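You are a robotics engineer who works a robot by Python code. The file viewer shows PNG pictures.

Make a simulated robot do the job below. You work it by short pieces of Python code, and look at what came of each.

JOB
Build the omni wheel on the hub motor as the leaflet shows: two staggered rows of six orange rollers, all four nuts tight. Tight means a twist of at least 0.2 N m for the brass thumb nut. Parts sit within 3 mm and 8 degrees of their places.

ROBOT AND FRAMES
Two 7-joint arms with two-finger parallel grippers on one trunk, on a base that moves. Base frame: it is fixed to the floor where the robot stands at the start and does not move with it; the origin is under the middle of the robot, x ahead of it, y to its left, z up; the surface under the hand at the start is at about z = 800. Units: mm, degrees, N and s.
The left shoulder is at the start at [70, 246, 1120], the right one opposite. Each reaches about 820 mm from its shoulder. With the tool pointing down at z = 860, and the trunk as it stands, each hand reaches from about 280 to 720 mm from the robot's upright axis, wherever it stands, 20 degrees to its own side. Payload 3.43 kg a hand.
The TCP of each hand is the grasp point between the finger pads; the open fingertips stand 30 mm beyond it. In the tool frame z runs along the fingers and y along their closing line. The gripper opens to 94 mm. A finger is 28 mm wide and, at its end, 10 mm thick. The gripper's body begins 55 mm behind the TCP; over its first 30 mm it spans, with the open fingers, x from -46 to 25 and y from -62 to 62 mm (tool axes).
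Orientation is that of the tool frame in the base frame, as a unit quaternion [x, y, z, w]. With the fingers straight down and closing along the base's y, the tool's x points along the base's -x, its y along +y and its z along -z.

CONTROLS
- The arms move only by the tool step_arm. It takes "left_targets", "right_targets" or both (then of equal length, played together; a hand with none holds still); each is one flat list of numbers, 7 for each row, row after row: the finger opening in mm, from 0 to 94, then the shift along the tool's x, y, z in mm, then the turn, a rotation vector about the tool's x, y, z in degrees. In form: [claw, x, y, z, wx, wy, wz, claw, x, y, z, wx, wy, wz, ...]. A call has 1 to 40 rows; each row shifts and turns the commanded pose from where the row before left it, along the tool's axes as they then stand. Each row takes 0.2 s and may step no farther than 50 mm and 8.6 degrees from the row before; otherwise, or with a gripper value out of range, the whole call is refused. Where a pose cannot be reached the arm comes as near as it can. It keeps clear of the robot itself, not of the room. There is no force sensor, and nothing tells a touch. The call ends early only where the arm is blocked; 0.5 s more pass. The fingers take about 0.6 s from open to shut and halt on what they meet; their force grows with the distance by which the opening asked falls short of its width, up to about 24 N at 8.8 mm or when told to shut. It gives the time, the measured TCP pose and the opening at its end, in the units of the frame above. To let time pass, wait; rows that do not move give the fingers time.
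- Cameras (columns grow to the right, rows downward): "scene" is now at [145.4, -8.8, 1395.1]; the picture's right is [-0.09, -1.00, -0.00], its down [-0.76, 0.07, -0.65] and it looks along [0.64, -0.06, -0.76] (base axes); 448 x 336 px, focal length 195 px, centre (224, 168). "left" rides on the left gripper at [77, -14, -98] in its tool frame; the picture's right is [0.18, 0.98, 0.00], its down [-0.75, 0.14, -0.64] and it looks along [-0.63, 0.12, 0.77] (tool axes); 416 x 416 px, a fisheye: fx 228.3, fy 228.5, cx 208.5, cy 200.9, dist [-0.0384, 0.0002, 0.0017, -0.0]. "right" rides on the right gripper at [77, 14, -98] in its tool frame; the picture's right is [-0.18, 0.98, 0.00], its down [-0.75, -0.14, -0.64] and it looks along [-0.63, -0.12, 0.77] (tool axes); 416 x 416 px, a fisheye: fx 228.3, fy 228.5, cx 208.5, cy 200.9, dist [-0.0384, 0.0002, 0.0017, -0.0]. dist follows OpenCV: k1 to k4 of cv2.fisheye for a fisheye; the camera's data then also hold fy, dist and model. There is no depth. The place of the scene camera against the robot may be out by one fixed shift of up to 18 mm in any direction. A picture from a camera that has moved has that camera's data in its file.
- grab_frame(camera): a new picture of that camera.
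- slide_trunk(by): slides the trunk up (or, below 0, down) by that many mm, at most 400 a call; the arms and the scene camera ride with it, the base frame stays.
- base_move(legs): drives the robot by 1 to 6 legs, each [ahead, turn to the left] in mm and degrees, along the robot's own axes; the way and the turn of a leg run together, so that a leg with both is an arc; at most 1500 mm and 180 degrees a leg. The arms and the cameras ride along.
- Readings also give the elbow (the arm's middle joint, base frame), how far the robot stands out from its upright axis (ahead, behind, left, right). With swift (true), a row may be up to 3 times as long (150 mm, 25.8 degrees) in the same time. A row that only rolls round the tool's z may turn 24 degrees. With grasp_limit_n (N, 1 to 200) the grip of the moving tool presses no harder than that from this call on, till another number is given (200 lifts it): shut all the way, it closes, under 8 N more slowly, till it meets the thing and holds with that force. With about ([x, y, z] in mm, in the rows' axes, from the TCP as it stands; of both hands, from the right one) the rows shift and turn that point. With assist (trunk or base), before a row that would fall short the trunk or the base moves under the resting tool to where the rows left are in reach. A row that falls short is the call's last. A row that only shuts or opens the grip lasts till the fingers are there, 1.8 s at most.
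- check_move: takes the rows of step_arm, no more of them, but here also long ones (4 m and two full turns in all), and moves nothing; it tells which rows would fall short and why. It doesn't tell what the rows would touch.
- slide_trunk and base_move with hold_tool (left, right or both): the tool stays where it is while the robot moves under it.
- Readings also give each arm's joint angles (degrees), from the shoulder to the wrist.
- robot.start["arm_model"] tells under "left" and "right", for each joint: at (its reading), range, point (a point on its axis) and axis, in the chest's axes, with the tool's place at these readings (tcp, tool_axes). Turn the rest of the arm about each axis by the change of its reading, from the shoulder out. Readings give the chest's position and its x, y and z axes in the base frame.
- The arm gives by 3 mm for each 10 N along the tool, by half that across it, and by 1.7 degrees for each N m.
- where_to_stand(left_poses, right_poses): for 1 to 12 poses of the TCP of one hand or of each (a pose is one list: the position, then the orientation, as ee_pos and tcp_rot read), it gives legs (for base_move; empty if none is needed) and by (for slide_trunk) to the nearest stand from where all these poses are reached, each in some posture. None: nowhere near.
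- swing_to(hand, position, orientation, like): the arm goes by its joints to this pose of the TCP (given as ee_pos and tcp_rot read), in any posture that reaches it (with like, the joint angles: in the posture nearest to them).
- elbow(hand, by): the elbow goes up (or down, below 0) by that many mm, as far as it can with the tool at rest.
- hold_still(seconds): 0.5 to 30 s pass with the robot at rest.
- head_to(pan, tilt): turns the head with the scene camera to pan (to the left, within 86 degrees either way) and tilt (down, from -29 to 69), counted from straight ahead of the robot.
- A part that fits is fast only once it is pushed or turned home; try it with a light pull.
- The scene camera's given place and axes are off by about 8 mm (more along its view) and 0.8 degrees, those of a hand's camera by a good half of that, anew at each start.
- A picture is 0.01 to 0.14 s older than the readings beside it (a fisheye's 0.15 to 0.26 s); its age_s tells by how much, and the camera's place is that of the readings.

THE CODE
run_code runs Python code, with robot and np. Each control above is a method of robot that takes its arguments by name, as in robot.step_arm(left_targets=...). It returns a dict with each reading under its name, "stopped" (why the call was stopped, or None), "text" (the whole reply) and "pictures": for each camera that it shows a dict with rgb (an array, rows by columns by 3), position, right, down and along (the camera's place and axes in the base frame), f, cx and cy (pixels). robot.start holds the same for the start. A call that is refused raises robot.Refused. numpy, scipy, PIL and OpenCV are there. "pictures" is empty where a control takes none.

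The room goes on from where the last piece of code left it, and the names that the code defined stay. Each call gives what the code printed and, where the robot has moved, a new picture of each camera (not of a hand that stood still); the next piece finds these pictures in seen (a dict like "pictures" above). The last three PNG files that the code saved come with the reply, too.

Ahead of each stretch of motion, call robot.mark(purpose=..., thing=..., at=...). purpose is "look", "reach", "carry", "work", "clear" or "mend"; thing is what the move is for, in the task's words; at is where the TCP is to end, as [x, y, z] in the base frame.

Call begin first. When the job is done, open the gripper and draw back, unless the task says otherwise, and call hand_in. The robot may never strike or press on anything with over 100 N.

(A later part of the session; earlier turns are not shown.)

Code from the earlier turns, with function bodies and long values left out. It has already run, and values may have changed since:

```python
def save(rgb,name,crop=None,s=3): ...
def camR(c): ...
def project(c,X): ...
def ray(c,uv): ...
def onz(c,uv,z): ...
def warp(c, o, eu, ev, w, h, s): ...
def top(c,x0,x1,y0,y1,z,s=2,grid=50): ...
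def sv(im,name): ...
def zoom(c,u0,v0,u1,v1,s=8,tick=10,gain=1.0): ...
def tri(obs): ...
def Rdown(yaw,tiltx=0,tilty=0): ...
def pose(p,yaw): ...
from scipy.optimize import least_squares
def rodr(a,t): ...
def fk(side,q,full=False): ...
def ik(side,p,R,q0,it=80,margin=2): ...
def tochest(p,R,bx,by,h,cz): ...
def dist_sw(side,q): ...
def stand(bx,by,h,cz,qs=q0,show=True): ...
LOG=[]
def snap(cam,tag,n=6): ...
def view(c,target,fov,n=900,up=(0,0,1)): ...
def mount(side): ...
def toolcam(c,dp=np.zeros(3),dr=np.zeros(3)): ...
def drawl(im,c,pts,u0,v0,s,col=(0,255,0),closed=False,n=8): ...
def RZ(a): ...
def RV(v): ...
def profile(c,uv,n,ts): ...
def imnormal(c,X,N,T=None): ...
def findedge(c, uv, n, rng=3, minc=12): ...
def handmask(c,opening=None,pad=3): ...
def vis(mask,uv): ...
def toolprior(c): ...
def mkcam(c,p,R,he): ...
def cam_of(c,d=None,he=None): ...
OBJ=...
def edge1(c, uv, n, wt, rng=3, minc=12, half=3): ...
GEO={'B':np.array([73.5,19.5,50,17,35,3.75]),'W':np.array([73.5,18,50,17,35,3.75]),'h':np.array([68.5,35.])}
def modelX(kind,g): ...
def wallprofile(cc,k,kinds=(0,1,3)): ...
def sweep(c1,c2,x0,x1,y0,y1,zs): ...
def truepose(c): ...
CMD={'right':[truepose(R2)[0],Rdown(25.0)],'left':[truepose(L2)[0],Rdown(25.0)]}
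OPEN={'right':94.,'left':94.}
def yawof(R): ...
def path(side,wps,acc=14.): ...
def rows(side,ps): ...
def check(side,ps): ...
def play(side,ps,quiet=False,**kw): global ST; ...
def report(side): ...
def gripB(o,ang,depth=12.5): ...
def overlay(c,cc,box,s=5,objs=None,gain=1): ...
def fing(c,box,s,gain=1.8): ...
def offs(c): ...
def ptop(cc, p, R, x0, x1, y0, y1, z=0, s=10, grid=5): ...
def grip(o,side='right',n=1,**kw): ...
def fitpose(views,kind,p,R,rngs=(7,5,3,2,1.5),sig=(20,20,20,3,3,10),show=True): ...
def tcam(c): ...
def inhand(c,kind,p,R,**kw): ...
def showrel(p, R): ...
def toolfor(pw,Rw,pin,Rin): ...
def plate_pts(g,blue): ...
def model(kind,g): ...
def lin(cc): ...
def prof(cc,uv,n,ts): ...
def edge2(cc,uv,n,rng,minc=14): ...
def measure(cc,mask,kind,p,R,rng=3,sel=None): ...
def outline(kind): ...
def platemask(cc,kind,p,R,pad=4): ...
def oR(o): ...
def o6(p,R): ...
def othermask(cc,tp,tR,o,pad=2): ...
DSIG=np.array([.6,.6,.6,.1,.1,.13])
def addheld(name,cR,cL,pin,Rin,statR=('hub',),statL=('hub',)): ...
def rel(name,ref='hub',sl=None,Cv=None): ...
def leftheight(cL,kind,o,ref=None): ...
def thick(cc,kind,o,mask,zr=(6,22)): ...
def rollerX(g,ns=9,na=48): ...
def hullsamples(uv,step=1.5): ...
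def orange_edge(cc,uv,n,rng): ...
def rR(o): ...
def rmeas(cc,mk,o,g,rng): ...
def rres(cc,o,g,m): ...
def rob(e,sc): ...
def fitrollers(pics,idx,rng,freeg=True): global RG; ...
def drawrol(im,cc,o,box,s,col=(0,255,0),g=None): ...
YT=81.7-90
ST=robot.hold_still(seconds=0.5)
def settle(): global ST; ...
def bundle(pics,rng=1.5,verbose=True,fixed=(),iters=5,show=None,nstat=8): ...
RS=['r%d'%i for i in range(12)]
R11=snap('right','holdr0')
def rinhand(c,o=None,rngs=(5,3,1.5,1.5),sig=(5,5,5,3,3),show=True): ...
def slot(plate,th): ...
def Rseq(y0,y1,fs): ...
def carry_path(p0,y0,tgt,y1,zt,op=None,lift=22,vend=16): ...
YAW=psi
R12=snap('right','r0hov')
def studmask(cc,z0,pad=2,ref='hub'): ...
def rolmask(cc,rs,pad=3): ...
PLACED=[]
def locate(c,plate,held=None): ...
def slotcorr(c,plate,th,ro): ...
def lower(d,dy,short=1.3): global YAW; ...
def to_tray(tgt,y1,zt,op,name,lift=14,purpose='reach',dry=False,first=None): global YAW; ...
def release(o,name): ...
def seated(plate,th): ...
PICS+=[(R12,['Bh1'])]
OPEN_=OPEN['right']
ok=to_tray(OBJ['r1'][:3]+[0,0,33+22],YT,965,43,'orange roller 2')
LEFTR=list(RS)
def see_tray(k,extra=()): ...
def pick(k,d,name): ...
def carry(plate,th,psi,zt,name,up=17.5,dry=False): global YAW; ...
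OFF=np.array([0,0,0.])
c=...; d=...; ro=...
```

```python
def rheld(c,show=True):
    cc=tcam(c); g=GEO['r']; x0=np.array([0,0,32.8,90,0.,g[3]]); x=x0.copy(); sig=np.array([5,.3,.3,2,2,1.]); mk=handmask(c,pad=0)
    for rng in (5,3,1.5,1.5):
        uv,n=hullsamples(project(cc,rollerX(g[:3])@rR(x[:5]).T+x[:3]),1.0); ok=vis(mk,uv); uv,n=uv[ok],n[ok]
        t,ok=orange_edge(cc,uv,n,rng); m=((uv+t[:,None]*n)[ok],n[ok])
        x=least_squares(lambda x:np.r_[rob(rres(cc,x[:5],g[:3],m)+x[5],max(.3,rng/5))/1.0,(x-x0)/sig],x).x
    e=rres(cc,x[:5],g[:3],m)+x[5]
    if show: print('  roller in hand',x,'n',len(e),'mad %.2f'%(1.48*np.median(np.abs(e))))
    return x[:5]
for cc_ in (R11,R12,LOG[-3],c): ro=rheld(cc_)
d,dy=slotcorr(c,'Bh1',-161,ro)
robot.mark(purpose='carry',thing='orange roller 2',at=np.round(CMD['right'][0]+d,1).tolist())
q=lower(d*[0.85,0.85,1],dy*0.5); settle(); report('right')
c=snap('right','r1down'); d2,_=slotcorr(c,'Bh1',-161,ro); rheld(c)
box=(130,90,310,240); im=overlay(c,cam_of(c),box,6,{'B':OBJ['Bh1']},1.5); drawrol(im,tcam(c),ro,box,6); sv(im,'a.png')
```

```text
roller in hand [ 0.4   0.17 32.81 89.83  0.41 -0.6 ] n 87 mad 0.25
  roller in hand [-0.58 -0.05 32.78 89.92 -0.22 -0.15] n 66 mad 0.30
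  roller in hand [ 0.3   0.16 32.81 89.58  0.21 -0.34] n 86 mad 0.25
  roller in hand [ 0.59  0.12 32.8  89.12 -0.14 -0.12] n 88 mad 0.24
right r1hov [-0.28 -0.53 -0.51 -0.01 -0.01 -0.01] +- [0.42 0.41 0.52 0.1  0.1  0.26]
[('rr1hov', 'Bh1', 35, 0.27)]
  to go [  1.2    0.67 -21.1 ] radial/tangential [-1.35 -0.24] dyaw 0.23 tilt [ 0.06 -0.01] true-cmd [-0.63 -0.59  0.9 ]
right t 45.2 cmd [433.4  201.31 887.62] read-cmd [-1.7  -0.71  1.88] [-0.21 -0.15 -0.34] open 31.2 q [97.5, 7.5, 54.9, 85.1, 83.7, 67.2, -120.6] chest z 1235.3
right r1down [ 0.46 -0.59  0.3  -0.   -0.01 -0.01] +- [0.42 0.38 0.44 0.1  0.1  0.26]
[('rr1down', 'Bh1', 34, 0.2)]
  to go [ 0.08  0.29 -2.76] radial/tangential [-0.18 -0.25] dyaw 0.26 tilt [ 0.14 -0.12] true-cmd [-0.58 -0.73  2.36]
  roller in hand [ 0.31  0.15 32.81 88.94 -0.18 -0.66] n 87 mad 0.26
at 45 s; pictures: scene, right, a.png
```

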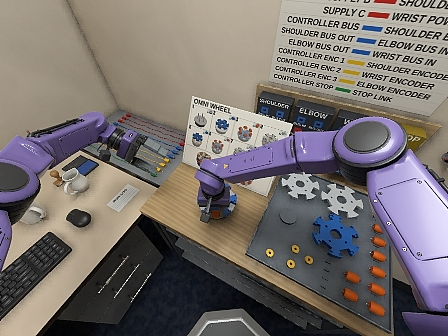

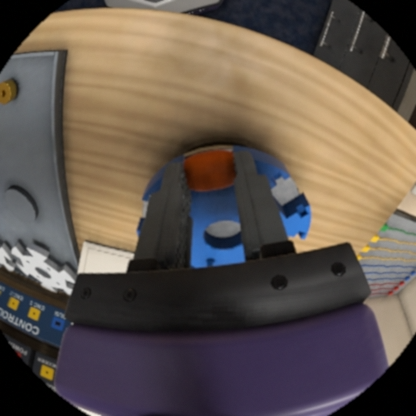

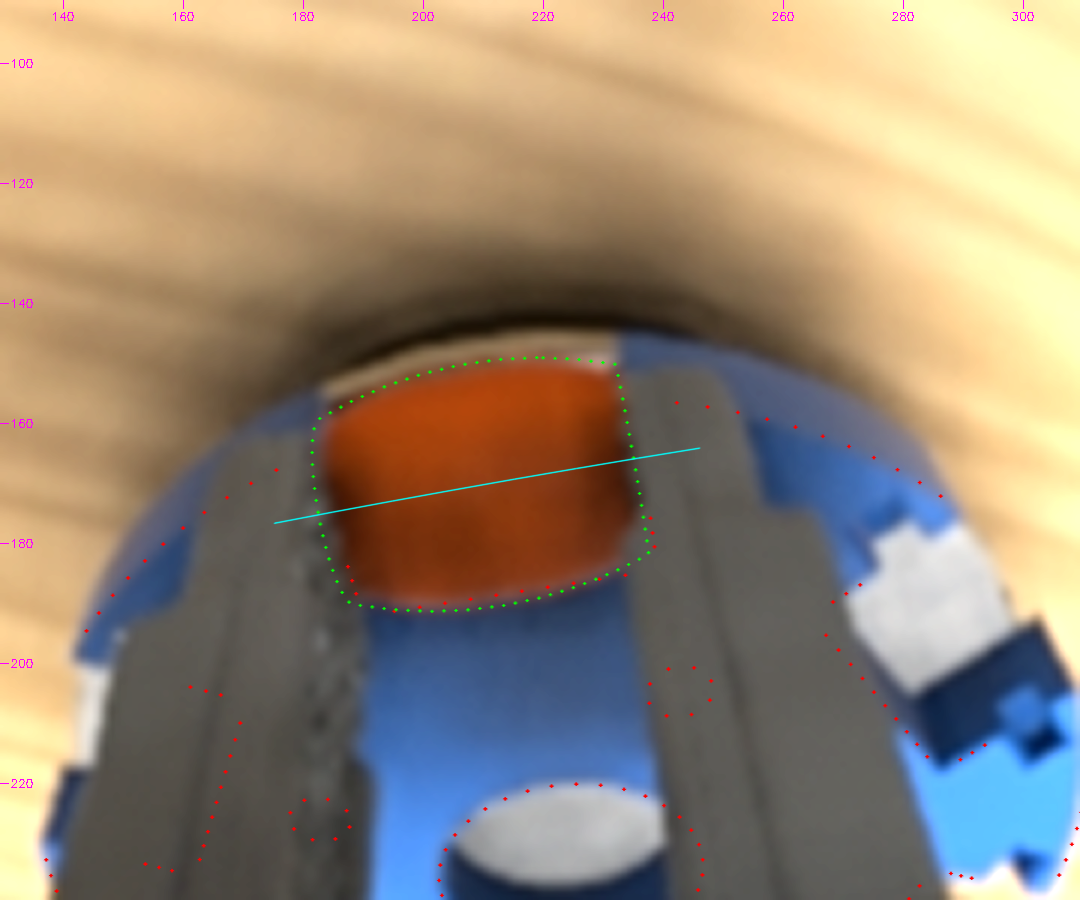

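```python
def fetch(k,yaw,zt,name,extra=()):
    if not to_tray(OBJ[k][:3]+[0,0,33+22],yaw,zt,43,name): return None
    c,d,ro=see_tray(k,extra)
    if np.abs(d[:2]).max()>3.5 or abs(d[2]+22)>3: print('LOOK',d); return None
    g=CMD['right'][0]+d*[0.7,0.7,1]+[0,0,0.3]
    robot.mark(purpose='reach',thing=name,at=np.round(g,1).tolist())
    play('right',path('right',[(g+[0,0,10],None,None,10,4),(g,None,None,5)]),quiet=True)
    grip(18); LEFTR.remove(k)
    if not 29.5<ST['right_opening']<33: print('GRIP?'); return None
    return rheld(snap('right','hold'+k))
def bring(plate,th,psi,zt,name,ro):
    global OFF
    if not carry(plate,th,psi,zt,name,up=18): return None
    c=snap('right','hov'); r2=rheld(c); ro=(ro+r2)/2; d,dy=slotcorr(c,plate,th,ro); PICS.append((c,[plate]))
    box=(60,20,380,280); im=overlay(c,cam_of(c),box,3,{'B':OBJ[plate]},1.2); drawrol(im,tcam(c),ro,box,3); sv(im,'a.png')
    return c,ro,d,dy
def put(plate,th,name,ro,d,dy):
    robot.mark(purpose='carry',thing=name,at=np.round(CMD['right'][0]+d,1).tolist())
    lower(d*[0.8,0.8,1],dy*0.5,short=1.8); settle(); report('right')
    c=snap('right','down'); d2,_=slotcorr(c,plate,th,ro)
    box=(130,90,310,240); im=overlay(c,cam_of(c),box,5,{'B':OBJ[plate]},1.5); drawrol(im,tcam(c),ro,box,5); sv(im,'b.png')
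    return d2
def leftlook(name='c.png',box=(165,25,275,145)):
    L_=snap('left','look'); im=zoom(L_,*box,8,20,1.2); [drawrol(im,cam_of(L_),o,box,8) for o in PLACED]; sv(im,name); return L_
release(40,'orange roller 2'); PLACED.append(seated('Bh1',-161))
ro=fetch('r2',YT,955,'orange roller 3',['B2'])
if ro is not None:
    leftlook()
    res=bring('Bh1',-41,-41,962,'orange roller 3',ro)
```

```text
right t 50.4 cmd [ 397.67 -255.25  874.38] read-cmd [-1.97 -0.15  0.82] [ 0.1  -0.24 -0.08] open 42.9 q [159.2, 55.9, -35.6, 135.7, 60.7, 31.2, -100.8] chest z 1237.5
right overr2 [ 0.89 -0.51 -0.37 -0.07  0.05 -0.03] +- [0.12 0.13 0.19 0.08 0.09 0.06]
[('roverr2', 'r2', 99, 0.24), ('roverr2', 'r3', 110, 0.3), ('roverr2', 'r4', 57, 0.38), ('roverr2', 'r5', 94, 0.21), ('roverr2', 'B2', 45, 0.2)]
  roller in hand [-0.37  0.89 54.78 89.59  0.17] n 148 mad 0.25 sd [0.21 0.16 0.35 0.78 0.86]
  to go [  0.58   0.79 -21.78] true-cmd [-0.62 -0.77 -0.07]
right t 52.2 cmd [ 398.08 -254.69  852.89] read-cmd [-0.88 -0.21  0.41] [ 0.1  -0.24 -0.08] open 30.9 q [151.6, 58.8, -30.9, 132.5, 55.4, 30.9, -96.1] chest z 1239.1
  roller in hand [ 0.6   0.14 32.81 89.58  0.2  -0.44] n 86 mad 0.23
right t 56.7 cmd [541.24 179.8  905.42] read-cmd [0.46 0.1  1.18] [ 0.11 -0.04  0.03] open 30.9 q [101.5, 6.7, 44.5, 69.7, 103.3, 64.5, -83.4] chest z 1238.8
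  roller in hand [ 0.35  0.04 32.8  89.03 -0.5  -0.68] n 46 mad 0.26
right hov [-0.46  1.11 -1.13 -0.02  0.   -0.06] +- [0.18 0.18 0.19 0.09 0.09 0.14]
[('rhov', 'Bh1', 93, 0.19)]
  to go [  0.56  -0.85 -17.97] radial/tangential [ 0.98 -0.28] dyaw 0.02 tilt [0.03 0.05] true-cmd [-0.28  0.44 -0.23]
at 57 s; pictures: scene, right, c.png, a.png
```

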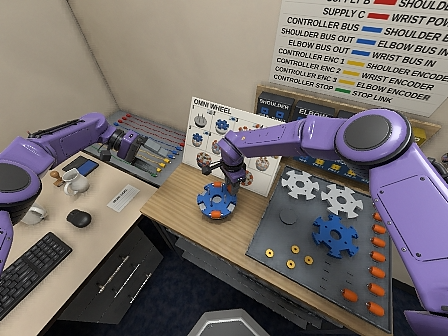

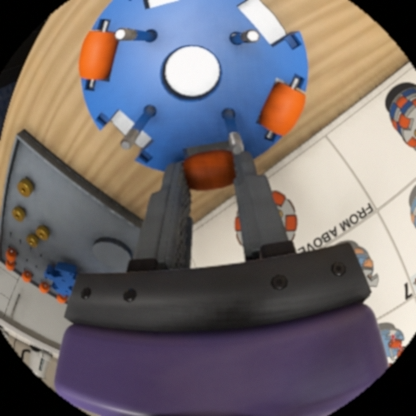

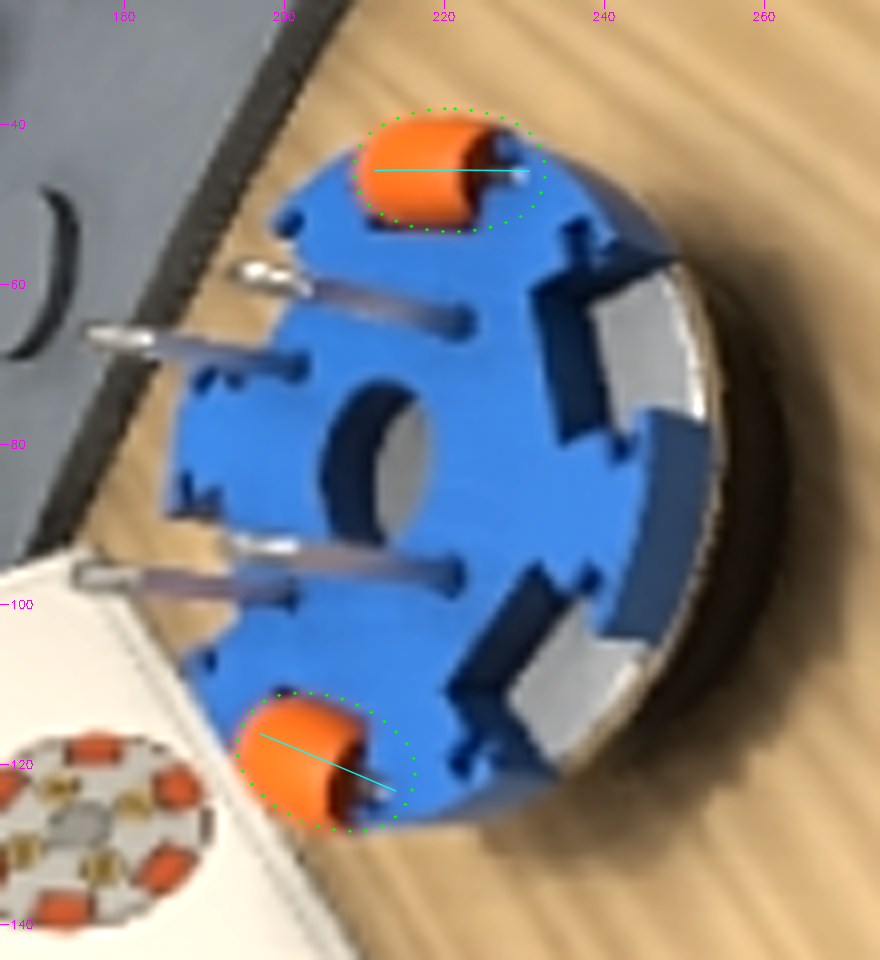

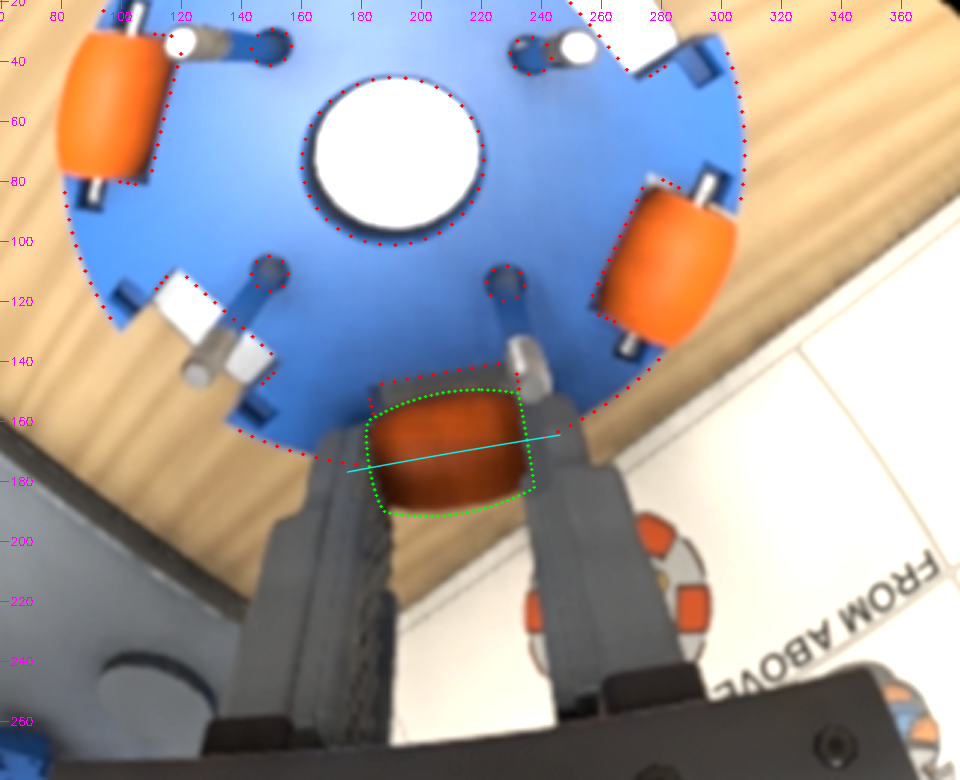

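```python
def okdown(d2): return np.abs(d2[:2]).max()<1.7 and -3.6<d2[2]<0
d2=put('Bh1',-41,'orange roller 3',*res[1:]); res=None
if okdown(d2):
    release(40,'orange roller 3'); PLACED.append(seated('Bh1',-41))
    ro=fetch('r3',YT,955,'orange roller 4',['B2'])
    if ro is not None:
        leftlook()
        res=bring('Bh1',139,-41,975,'orange roller 4',ro)
```

```text
right t 58.4 cmd [541.68 179.12 889.25] read-cmd [-0.58 -1.22  1.05] [ 0.11 -0.04  0.02] open 30.9 q [99.9, 5.5, 43.1, 68.2, 104.6, 62.6, -83.4] chest z 1238.6
right down [-0.03  0.77 -0.67 -0.02  0.02 -0.04] +- [0.17 0.17 0.18 0.09 0.09 0.15]
[('rdown', 'Bh1', 73, 0.15)]
  to go [ 0.46 -0.2  -2.02] radial/tangential [0.48 0.15] dyaw 0.05 tilt [0.01 0.09] true-cmd [-0.62  0.45 -0.01]
(16, 'right hand would fall short: row 13, 14 (row 13: joint 4 at its end (1 is at the shoulder); short by 34.0 mm and 0.0 degrees; another posture of the arm reaches the last pose; with assist the robot looks for a place from which the rows are in reach)') [[542.0, 179.0, 898.0], [542.0, 179.0, 912.0], [542.0, 179.0, 940.0], [529.0, 151.0, 954.0], [509.0, 107.0, 951.0], [489.0, 63.0, 949.0], [469.0, 20.0, 946.0], [449.0, -24.0, 941.0], [429.0, -67.0, 935.0], [409.0, -110.0, 929.0], [393.0, -146.0, 920.0], [379.0, -176.0, 911.0], [365.0, -206.0, 899.0], [353.0, -232.0, 889.0], [347.0, -246.0, 882.0], [346.0, -248.0, 874.0]]
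at 59 s; pictures: scene, right, b.png
```

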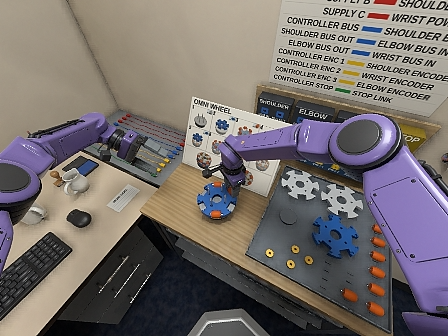

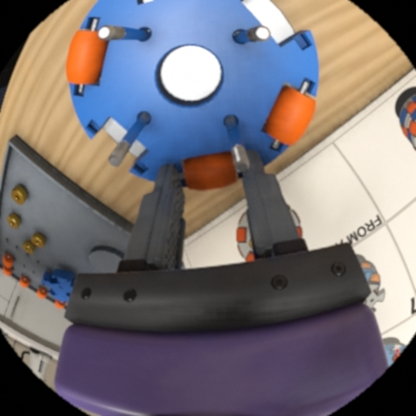

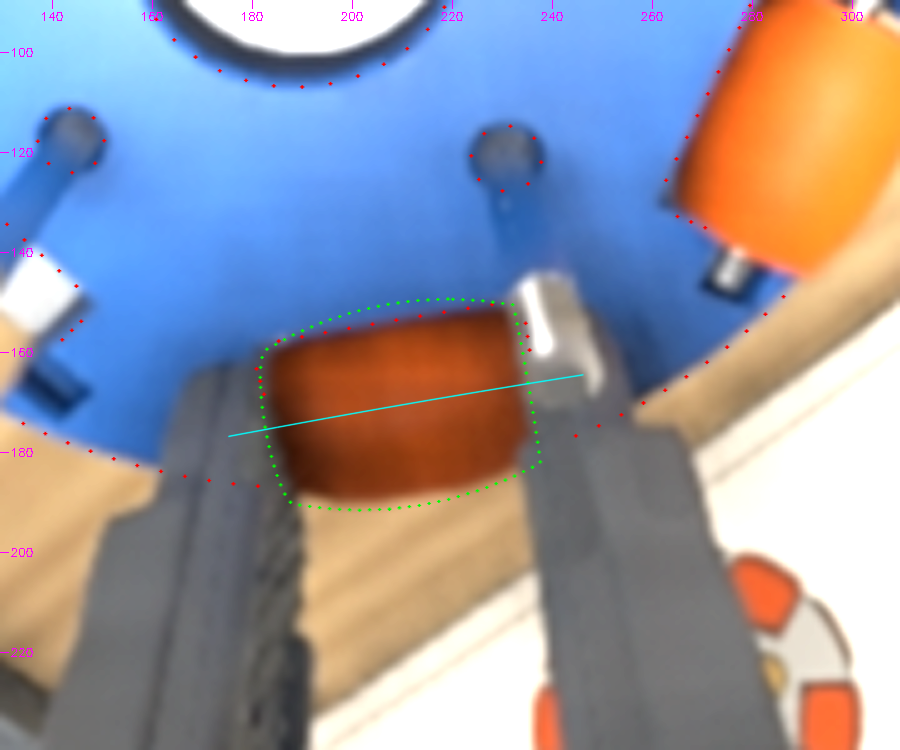

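```python
def shoulder(): return np.array(ST['chest position'])+np.array(ST['chest axes']).T@[69.9,-246.2,0.1]
def minreach(ps): S_=shoulder(); return np.round([np.linalg.norm(q[0]-q[1].apply([0,0,190])-S_) for q in ps])
def bowed(m,dmin=300):
    S_=shoulder(); v=m[:2]-S_[:2]; dz=S_[2]-m[2]-190; r=np.sqrt(max(dmin**2-dz**2,0)); m=m.copy()
    if np.linalg.norm(v)<r+12: m[:2]=S_[:2]+v/np.linalg.norm(v)*(r+12)
    return m
def to_tray(tgt,y1,zt,op,name,lift=14,purpose='reach',dry=False,drop=8):
    global YAW
    p0=CMD['right'][0].copy(); a,b,c=Rseq(YAW,y1,(0.0,0.55,1)); m=tgt+(p0-tgt)*0.2; m[2]=tgt[2]+30; m=bowed(m)
    wps=[(p0+[0,0,lift],None,None,12),(np.r_[p0[:2],zt],a,None,40,14),((p0+m)/2*[1,1,0]+[0,0,zt-10],b,op,48,60),(m,c,op,48,60),(tgt+[0,0,drop],None,None,35,8),(tgt,None,None,10)]
    ps=path('right',wps); ck=check('right',ps)
    if dry or ck[1]!='every row is in reach': print(ck,[np.round(q[0]).tolist() for q in ps],minreach(ps)); return False
    robot.mark(purpose=purpose,thing=name,at=np.round(tgt,1).tolist()); play('right',ps,quiet=True); YAW=y1; settle(); report('right'); return True
def carry_path(p0,y0,tgt,y1,zt,op=None,lift=20,vend=16):
    a,b,c=Rseq(y0,y1,(0.3,0.97,1)); m=p0+(tgt-p0)*0.3; m[2]=zt-25; m=bowed(m,315)
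    return path('right',[(p0+[0,0,lift],None,None,12,10),(m,a,op,48,70),(np.r_[tgt[:2],zt],b,None,48,18),(tgt+[0,0,10],c,None,30),(tgt,None,None,vend)])
def fetch(k,yaw,zt,name,extra=(),hv=22,drop=8):
    if not to_tray(OBJ[k][:3]+[0,0,33+hv],yaw,zt,43,name,drop=drop): return None
    c,d,ro=see_tray(k,extra)
    if np.abs(d[:2]).max()>3.5 or abs(d[2]+hv)>3: print('LOOK',d); return None
    g=CMD['right'][0]+d*[0.7,0.7,1]+[0,0,0.3]
    robot.mark(purpose='reach',thing=name,at=np.round(g,1).tolist())
    play('right',path('right',[(g+[0,0,9],None,None,10,3),(g,None,None,5)]),quiet=True)
    grip(18); LEFTR.remove(k)
    if not 29.5<ST['right_opening']<33: print('GRIP?'); return None
    return rheld(snap('right','hold'+k))
to_tray(OBJ['r3'][:3]+[0,0,33+15],YT,955,43,'orange roller 4',dry=True,drop=2)
```

```text
(16, 'every row is in reach') [[542.0, 179.0, 898.0], [542.0, 179.0, 912.0], [542.0, 179.0, 938.0], [533.0, 152.0, 953.0], [519.0, 107.0, 951.0], [505.0, 62.0, 948.0], [490.0, 18.0, 943.0], [476.0, -26.0, 934.0], [463.0, -70.0, 922.0], [448.0, -113.0, 909.0], [431.0, -150.0, 899.0], [412.0, -178.0, 891.0], [390.0, -203.0, 883.0], [367.0, -226.0, 876.0], [352.0, -242.0, 871.0], [346.0, -248.0, 867.0]] [549. 545. 540. 512. 473. 435. 400. 370. 344. 324. 307. 292. 278. 266. 261. 261.]
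at 59 s; pictures: scene
```

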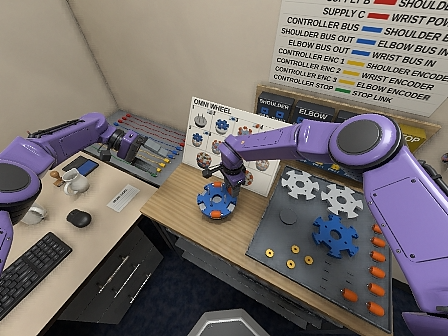

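```python
ro=fetch('r3',YT,955,'orange roller 4',['B2'],hv=16,drop=2)
if ro is not None:
    leftlook()
    res=bring('Bh1',139,-41,975,'orange roller 4',ro)
```

```text
right t 63.3 cmd [ 346.19 -247.64  868.38] read-cmd [-0.99  1.34  1.92] [ 0.22 -0.13 -0.08] open 42.9 q [155.6, 55.7, -38.2, 142.9, 37.9, 31.9, -79.4] chest z 1241.6
right overr3 [ 0.6  -0.43 -0.41 -0.01 -0.01  0.02] +- [0.26 0.21 0.43 0.1  0.1  0.11]
[('roverr3', 'r3', 101, 0.41), ('roverr3', 'r5', 58, 0.22)]
  roller in hand [-0.5  -0.3  49.83 88.92 -0.14] n 152 mad 0.29 sd [0.21 0.14 0.34 0.75 0.85]
  to go [  0.5   -0.19 -16.83] true-cmd [-0.62  0.3   1.15]
right t 64.9 cmd [ 346.54 -247.77  851.85] read-cmd [-2.34 -0.93  1.05] [ 0.11 -0.12 -0.08] open 31.0 q [152.3, 59.7, -36.4, 140.3, 35.1, 33.8, -79.8] chest z 1241.6
  roller in hand [ 0.03  0.12 32.8  89.41  0.   -0.27] n 86 mad 0.17
right t 69.7 cmd [444.48 263.59 905.42] read-cmd [-0.28 -1.09  0.78] [-0.08 -0.21  0.03] open 31.0 q [100.5, -7.4, 48.1, 67.5, 102.6, 66.1, -70.9] chest z 1236.5
  roller in hand [ 0.1   0.13 32.8  89.49  0.11 -0.19] n 86 mad 0.24
right hov [-1.81  0.61  0.09 -0.01 -0.    0.  ] +- [0.42 0.34 0.48 0.1  0.1  0.26]
[('rhov', 'Bh1', 38, 0.15)]
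  to go [  1.27  -0.23 -19.12] radial/tangential [-1.11 -0.66] dyaw -0.04 tilt [ 0.09 -0.04] true-cmd [-1.36  0.11  0.92]
at 70 s; pictures: scene, right, c.png, a.png
```

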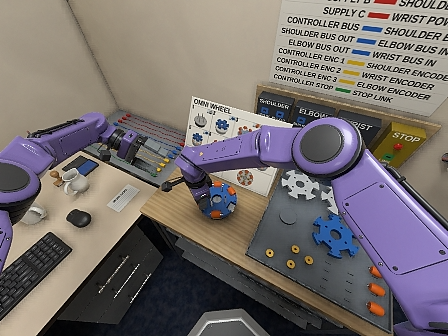

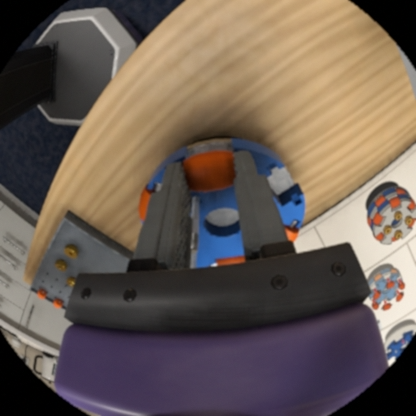

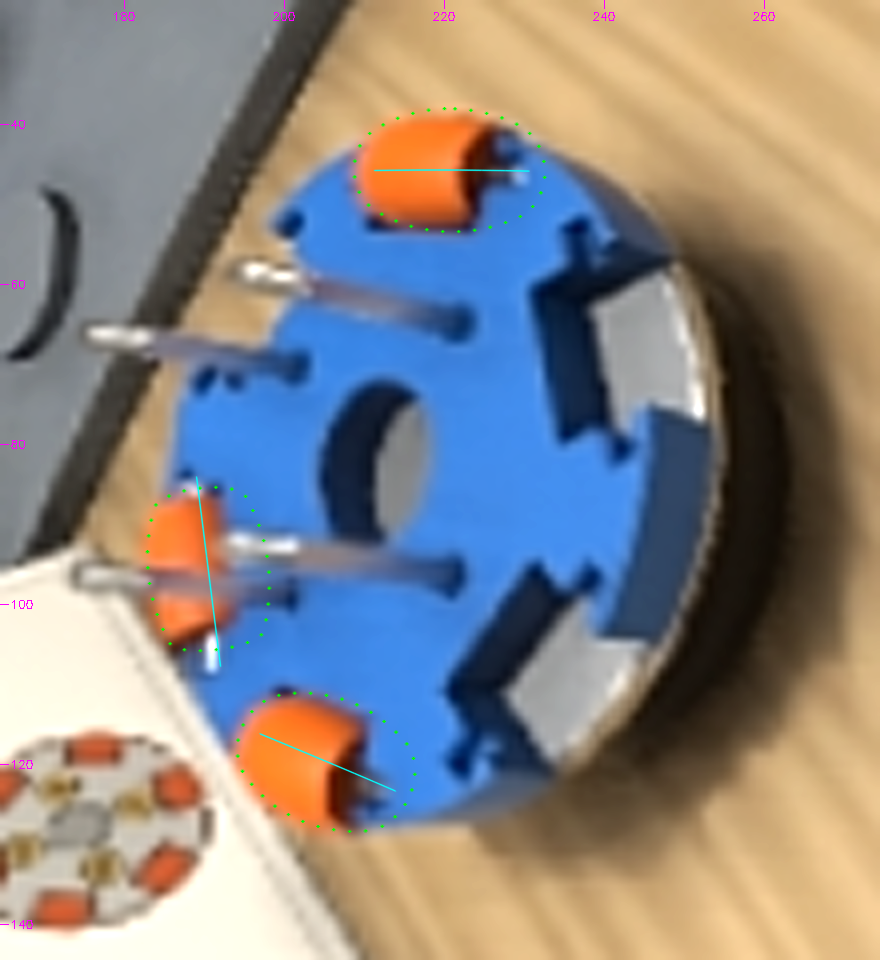

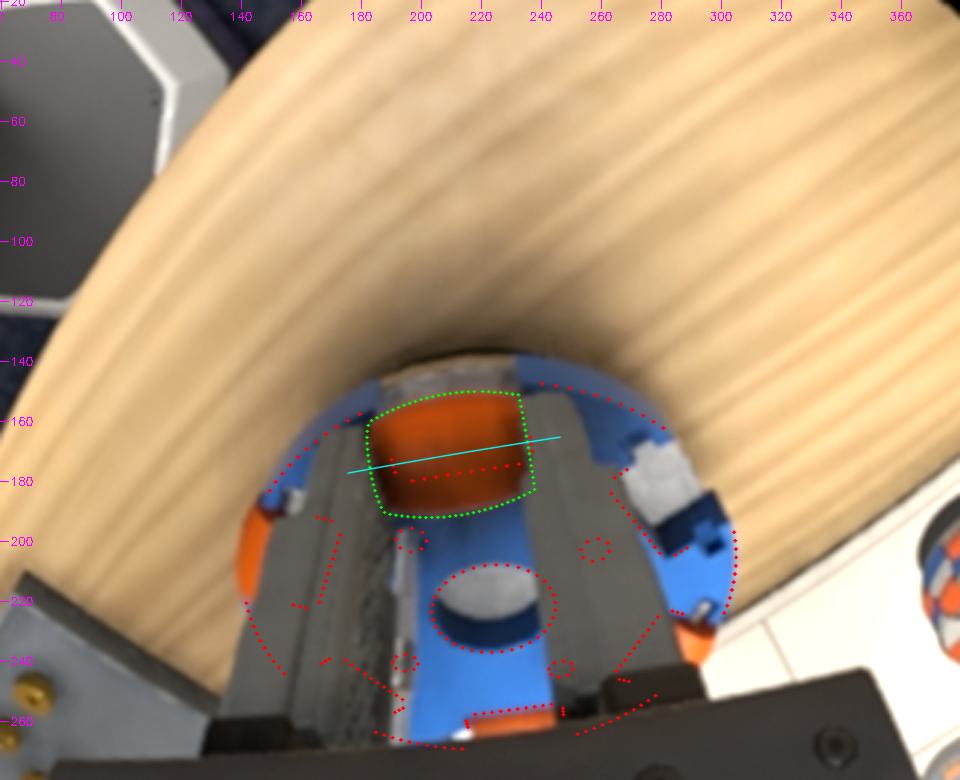

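```python
d2=put('Bh1',139,'orange roller 4',*res[1:]); res=None
if okdown(d2):
    release(40,'orange roller 4'); PLACED.append(seated('Bh1',139))
    ro=fetch('r4',YT,962,'orange roller 5',['B2'],hv=20,drop=4)
    if ro is not None:
        leftlook()
        res=bring('Bh1',-101,-101,955,'orange roller 5',ro)
```

```text
right t 71.6 cmd [445.5  263.41 888.1 ] read-cmd [-0.3  -0.01  1.2 ] [ 0.07 -0.15  0.06] open 31.0 q [98.1, -8.0, 47.4, 65.6, 101.9, 65.0, -70.8] chest z 1236.5
right down [-0.58  0.38 -0.13 -0.01 -0.01 -0.  ] +- [0.47 0.36 0.47 0.1  0.1  0.26]
[('rdown', 'Bh1', 34, 0.32)]
  to go [ 0.03 -0.19 -1.93] radial/tangential [-0.15  0.12] dyaw -0.02 tilt [0.11 0.1 ] true-cmd [-1.15  0.18  1.05]
right t 76.9 cmd [ 388.4  -321.    872.38] read-cmd [-1.9   0.9   0.52] [-0.02 -0.34 -0.08] open 42.1 q [157.1, 48.3, -46.9, 132.6, 64.9, 13.2, -100.4] chest z 1239.5
right overr4 [ 1.3  -1.63  0.12 -0.12 -0.02 -0.01] +- [0.13 0.13 0.23 0.07 0.09 0.05]
[('roverr4', 'r4', 99, 0.29), ('roverr4', 'r5', 112, 0.28), ('roverr4', 'r6', 84, 0.55), ('roverr4', 'r7', 51, 0.4), ('roverr4', 'B2', 86, 0.2)]
  roller in hand [ 0.41  1.22 53.82 90.23  0.  ] n 149 mad 0.25 sd [0.2  0.16 0.34 0.75 0.85]
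  to go [  0.02   1.13 -20.82] true-cmd [-0.17 -0.94  0.95]
right t 78.7 cmd [ 388.41 -320.22  851.85] read-cmd [-0.41  0.02  0.35] [-0.02 -0.34 -0.08] open 30.8 q [154.4, 53.2, -44.9, 130.0, 57.0, 15.7, -95.3] chest z 1239.5
  roller in hand [ 0.32  0.12 32.81 89.54  0.08 -0.45] n 85 mad 0.16
right t 83.4 cmd [480.76 158.85 905.42] read-cmd [-1.06 -0.45  0.98] [ 0.02  0.16 -0.07] open 30.8 q [115.6, -1.5, 29.7, 87.6, 125.0, 46.1, -15.3] chest z 1237.4
  roller in hand [ 0.86  0.04 32.81 88.95 -0.47 -0.77] n 34 mad 0.18
right hov [-0.71  1.43 -0.6  -0.01  0.02 -0.  ] +- [0.29 0.17 0.21 0.1  0.09 0.22]
[('rhov', 'Bh1', 70, 0.22)]
  to go [  1.03  -2.03 -17.57] radial/tangential [1.8  1.39] dyaw 0.06 tilt [-0.2   0.07] true-cmd [-1.11  1.43 -0.62]
at 83 s; pictures: scene, right, b.png, c.png, a.png
```

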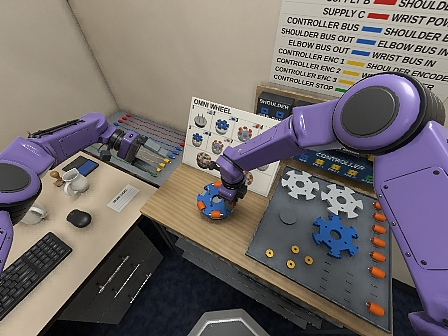

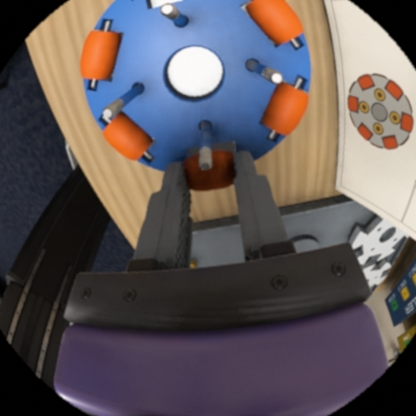

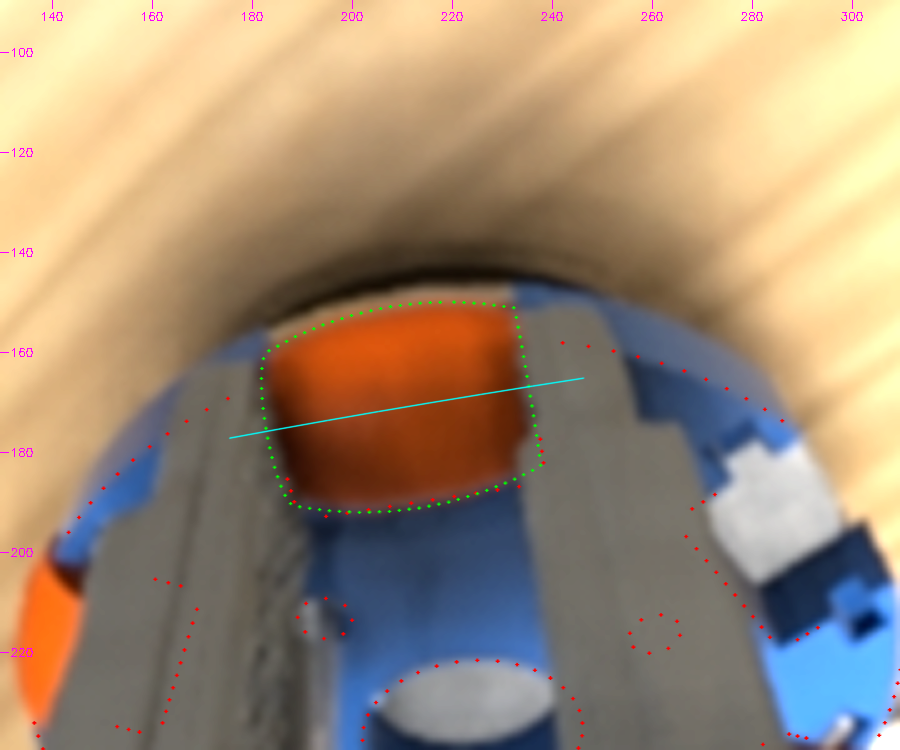

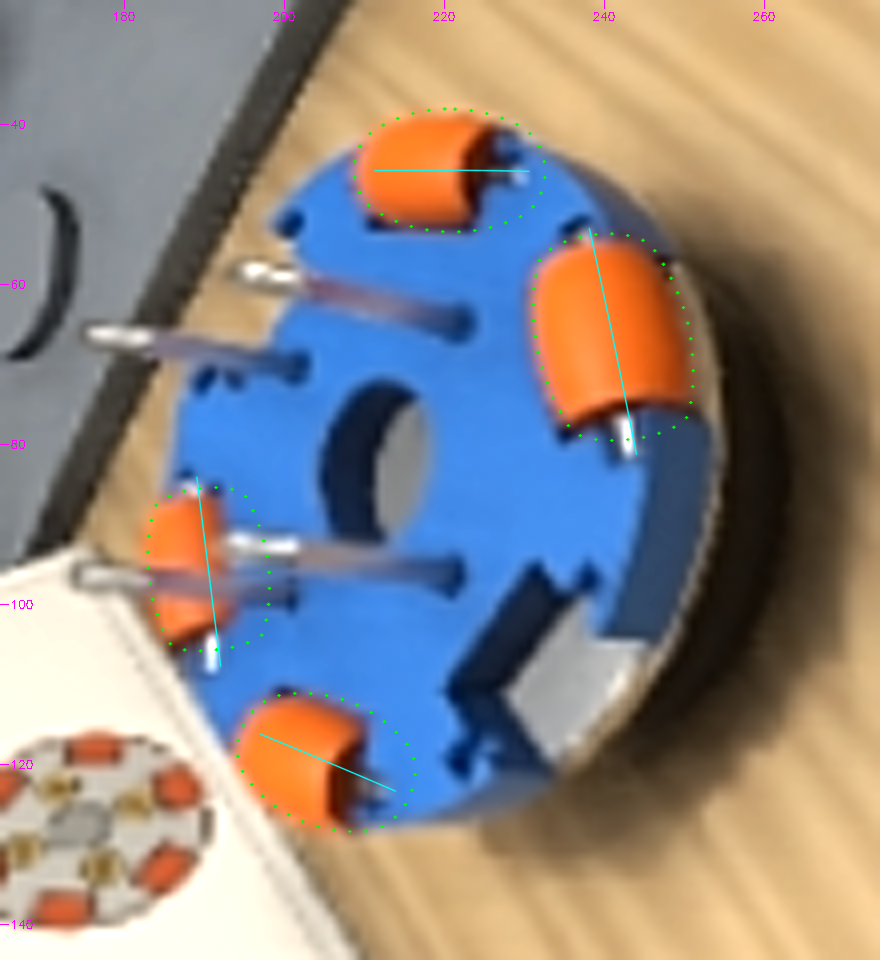

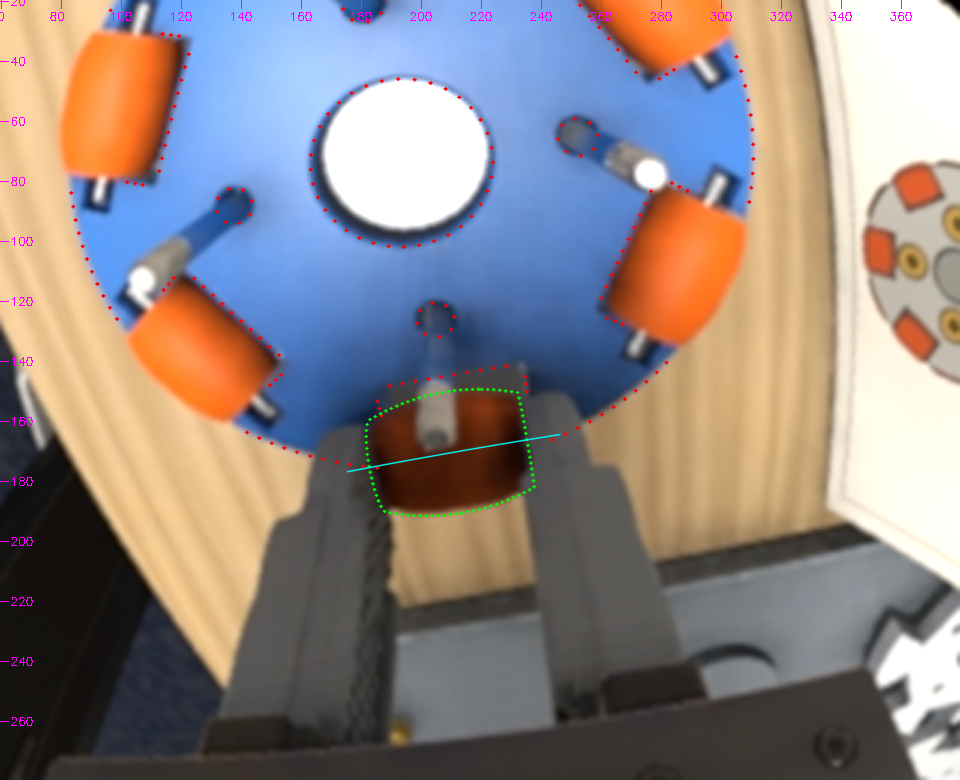

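```python
def lower(d,dy,short=1.3):
    global YAW
    p=CMD['right'][0]; YAW+=dy; q=p+d+[0,0,short]
    ps=[(p+[d[0],d[1],-1.5],Rdown(YAW),OPEN['right'])]
    keep=CMD['right']; CMD['right']=[ps[0][0],ps[0][1]]; ps+=path('right',[(q+[0,0,9],None,None,4),(q,None,None,5)]); CMD['right']=keep
    play('right',ps,quiet=True); return q
d2=put('Bh1',-101,'orange roller 5',*res[1:]); res=None
if okdown(d2):
    release(40,'orange roller 5'); PLACED.append(seated('Bh1',-101))
    to_tray(OBJ['r5'][:3]+[0,0,33+18],YT-180,950,43,'orange roller 6',dry=True,drop=3)
```

```text
right t 85.3 cmd [481.59 157.23 889.65] read-cmd [-0.79  0.57  0.45] [ 0.02  0.16 -0.1 ] open 30.8 q [113.3, -1.8, 29.1, 86.3, 124.3, 44.9, -14.7] chest z 1237.4
right down [-0.25  0.95 -0.89 -0.    0.03  0.03] +- [0.31 0.15 0.21 0.1  0.09 0.26]
[('rdown', 'Bh1', 53, 0.19)]
  to go [-0.36 -0.44 -2.05] radial/tangential [ 0.49 -0.27] dyaw 0.05 tilt [-0.17  0.02] true-cmd [-0.56  1.48 -0.37]
(19, 'every row is in reach') [[482.0, 157.0, 898.0], [482.0, 157.0, 913.0], [482.0, 157.0, 940.0], [479.0, 134.0, 949.0], [475.0, 101.0, 947.0], [472.0, 68.0, 945.0], [468.0, 35.0, 944.0], [464.0, 2.0, 942.0], [461.0, -31.0, 938.0], [456.0, -71.0, 932.0], [452.0, -112.0, 924.0], [447.0, -152.0, 916.0], [441.0, -192.0, 908.0], [429.0, -223.0, 900.0], [409.0, -251.0, 893.0], [384.0, -274.0, 886.0], [359.0, -295.0, 879.0], [342.0, -309.0, 875.0], [337.0, -313.0, 870.0]] [494. 490. 483. 463. 438. 414. 392. 371. 353. 334. 321. 312. 307. 302. 293. 282. 274. 271. 272.]
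at 86 s; pictures: scene, right, b.png
```

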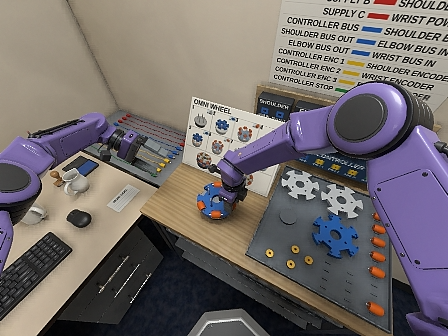

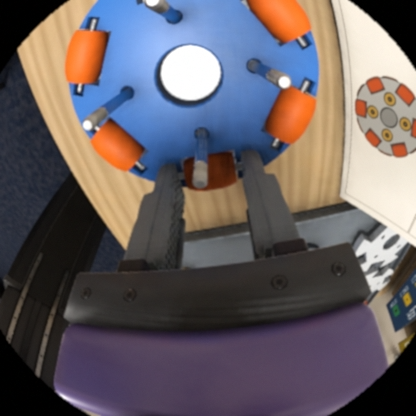

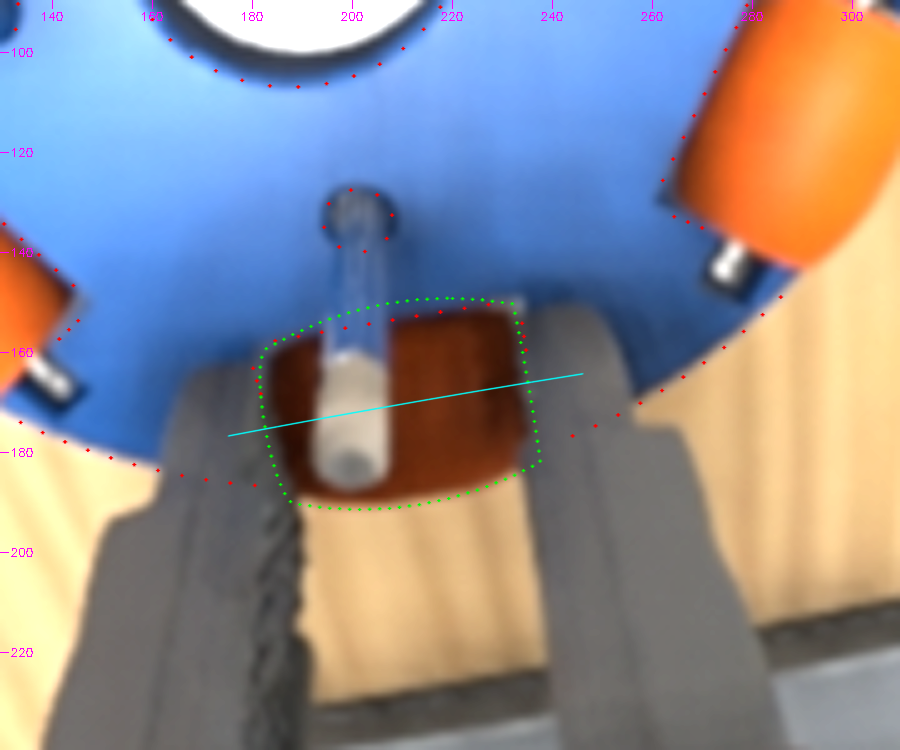

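```python
ro=fetch('r5',YT-180,950,'orange roller 6',[],hv=19,drop=3)
if ro is not None:
    leftlook()
    carry('Bh1',79,-281,975,'orange roller 6',up=18,dry=True)
```

```text
right t 90.8 cmd [ 336.78 -313.17  871.37] read-cmd [-2.78 -0.13  2.13] [-0.11  0.01 -0.19] open 42.9 q [132.8, 30.3, -41.6, 140.4, 140.5, -21.7, 33.8] chest z 1239.5
right overr5 [ 2.27 -0.66 -0.13 -0.01 -0.03 -0.1 ] +- [0.19 0.19 0.35 0.1  0.1  0.1 ]
[('roverr5', 'r5', 99, 0.56), ('roverr5', 'r6', 75, 0.29)]
  roller in hand [-0.03 -0.95 53.59 89.02 -0.29] n 149 mad 0.31 sd [0.22 0.15 0.35 0.79 0.87]
  to go [  0.18   0.75 -20.59] true-cmd [ 0.02 -1.06  1.97]
right t 92.8 cmd [ 336.91 -312.65  851.09] read-cmd [-2.11 -0.35  1.41] [-0.11  0.01 -0.19] open 31.2 q [126.5, 31.8, -37.7, 137.5, 144.6, -24.6, 33.1] chest z 1239.5
  roller in hand [-0.5  -0.01 32.79 89.52 -0.36 -0.15] n 87 mad 0.22
(21, 'every row is in reach') [[337.0, -313.0, 859.0], [339.0, -310.0, 870.0], [348.0, -295.0, 878.0], [365.0, -269.0, 888.0], [388.0, -233.0, 902.0], [412.0, -196.0, 917.0], [436.0, -159.0, 931.0], [455.0, -119.0, 943.0], [468.0, -75.0, 951.0], [475.0, -30.0, 955.0], [479.0, 16.0, 958.0], [483.0, 63.0, 961.0], [488.0, 109.0, 964.0], [492.0, 155.0, 967.0], [497.0, 201.0, 970.0], [501.0, 246.0, 973.0], [504.0, 279.0, 971.0], [505.0, 285.0, 944.0], [505.0, 285.0, 922.0], [505.0, 285.0, 912.0], [505.0, 285.0, 905.0]]
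at 93 s; pictures: scene, right, c.png
```

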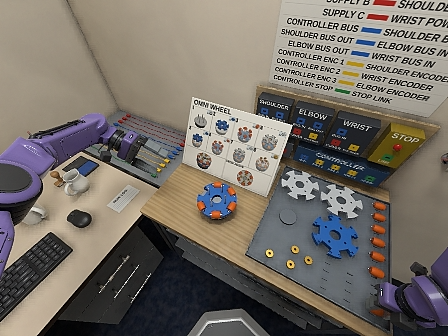

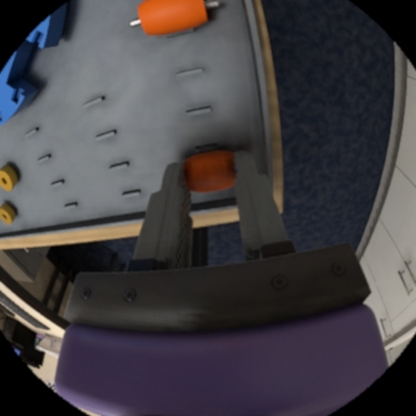

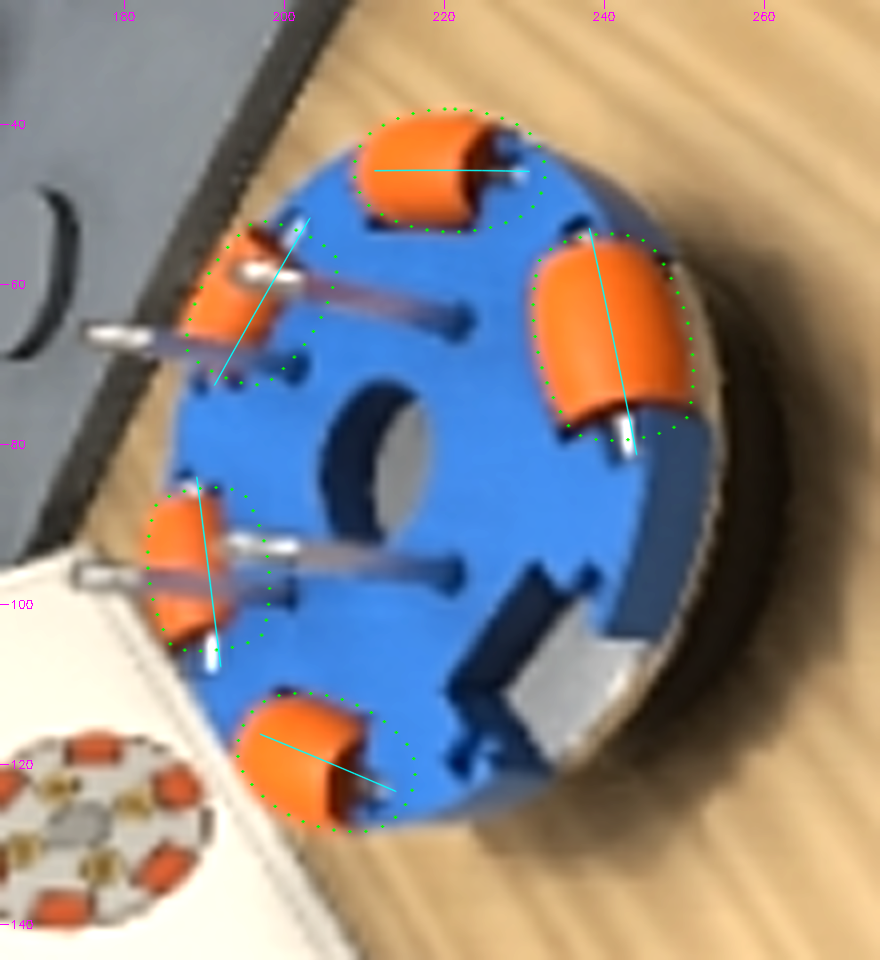

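```python
res=bring('Bh1',79,-281,975,'orange roller 6',ro); print(ST['right_elbow'])
```

```text
right t 98.0 cmd [504.95 284.54 905.42] read-cmd [-0.75 -0.04  0.68] [ 0.02  0.16 -0.14] open 31.2 q [96.3, -18.2, 32.3, 42.7, 125.2, 70.1, 148.2] chest z 1239.1
  roller in hand [-0.34 -0.01 32.79 90.2   0.07 -0.7 ] n 32 mad 0.84
right hov [ 0.02  0.57 -0.92  0.01  0.03  0.02] +- [0.3  0.17 0.21 0.1  0.1  0.24]
[('rhov', 'Bh1', 68, 0.22)]
  to go [  0.81  -1.25 -17.82] radial/tangential [-1.07 -1.03] dyaw 0.18 tilt [-0.23  0.01] true-cmd [-0.77  0.83 -0.39]
[368.0, 19.3, 1244.4]
at 98 s; pictures: scene, right, a.png
```

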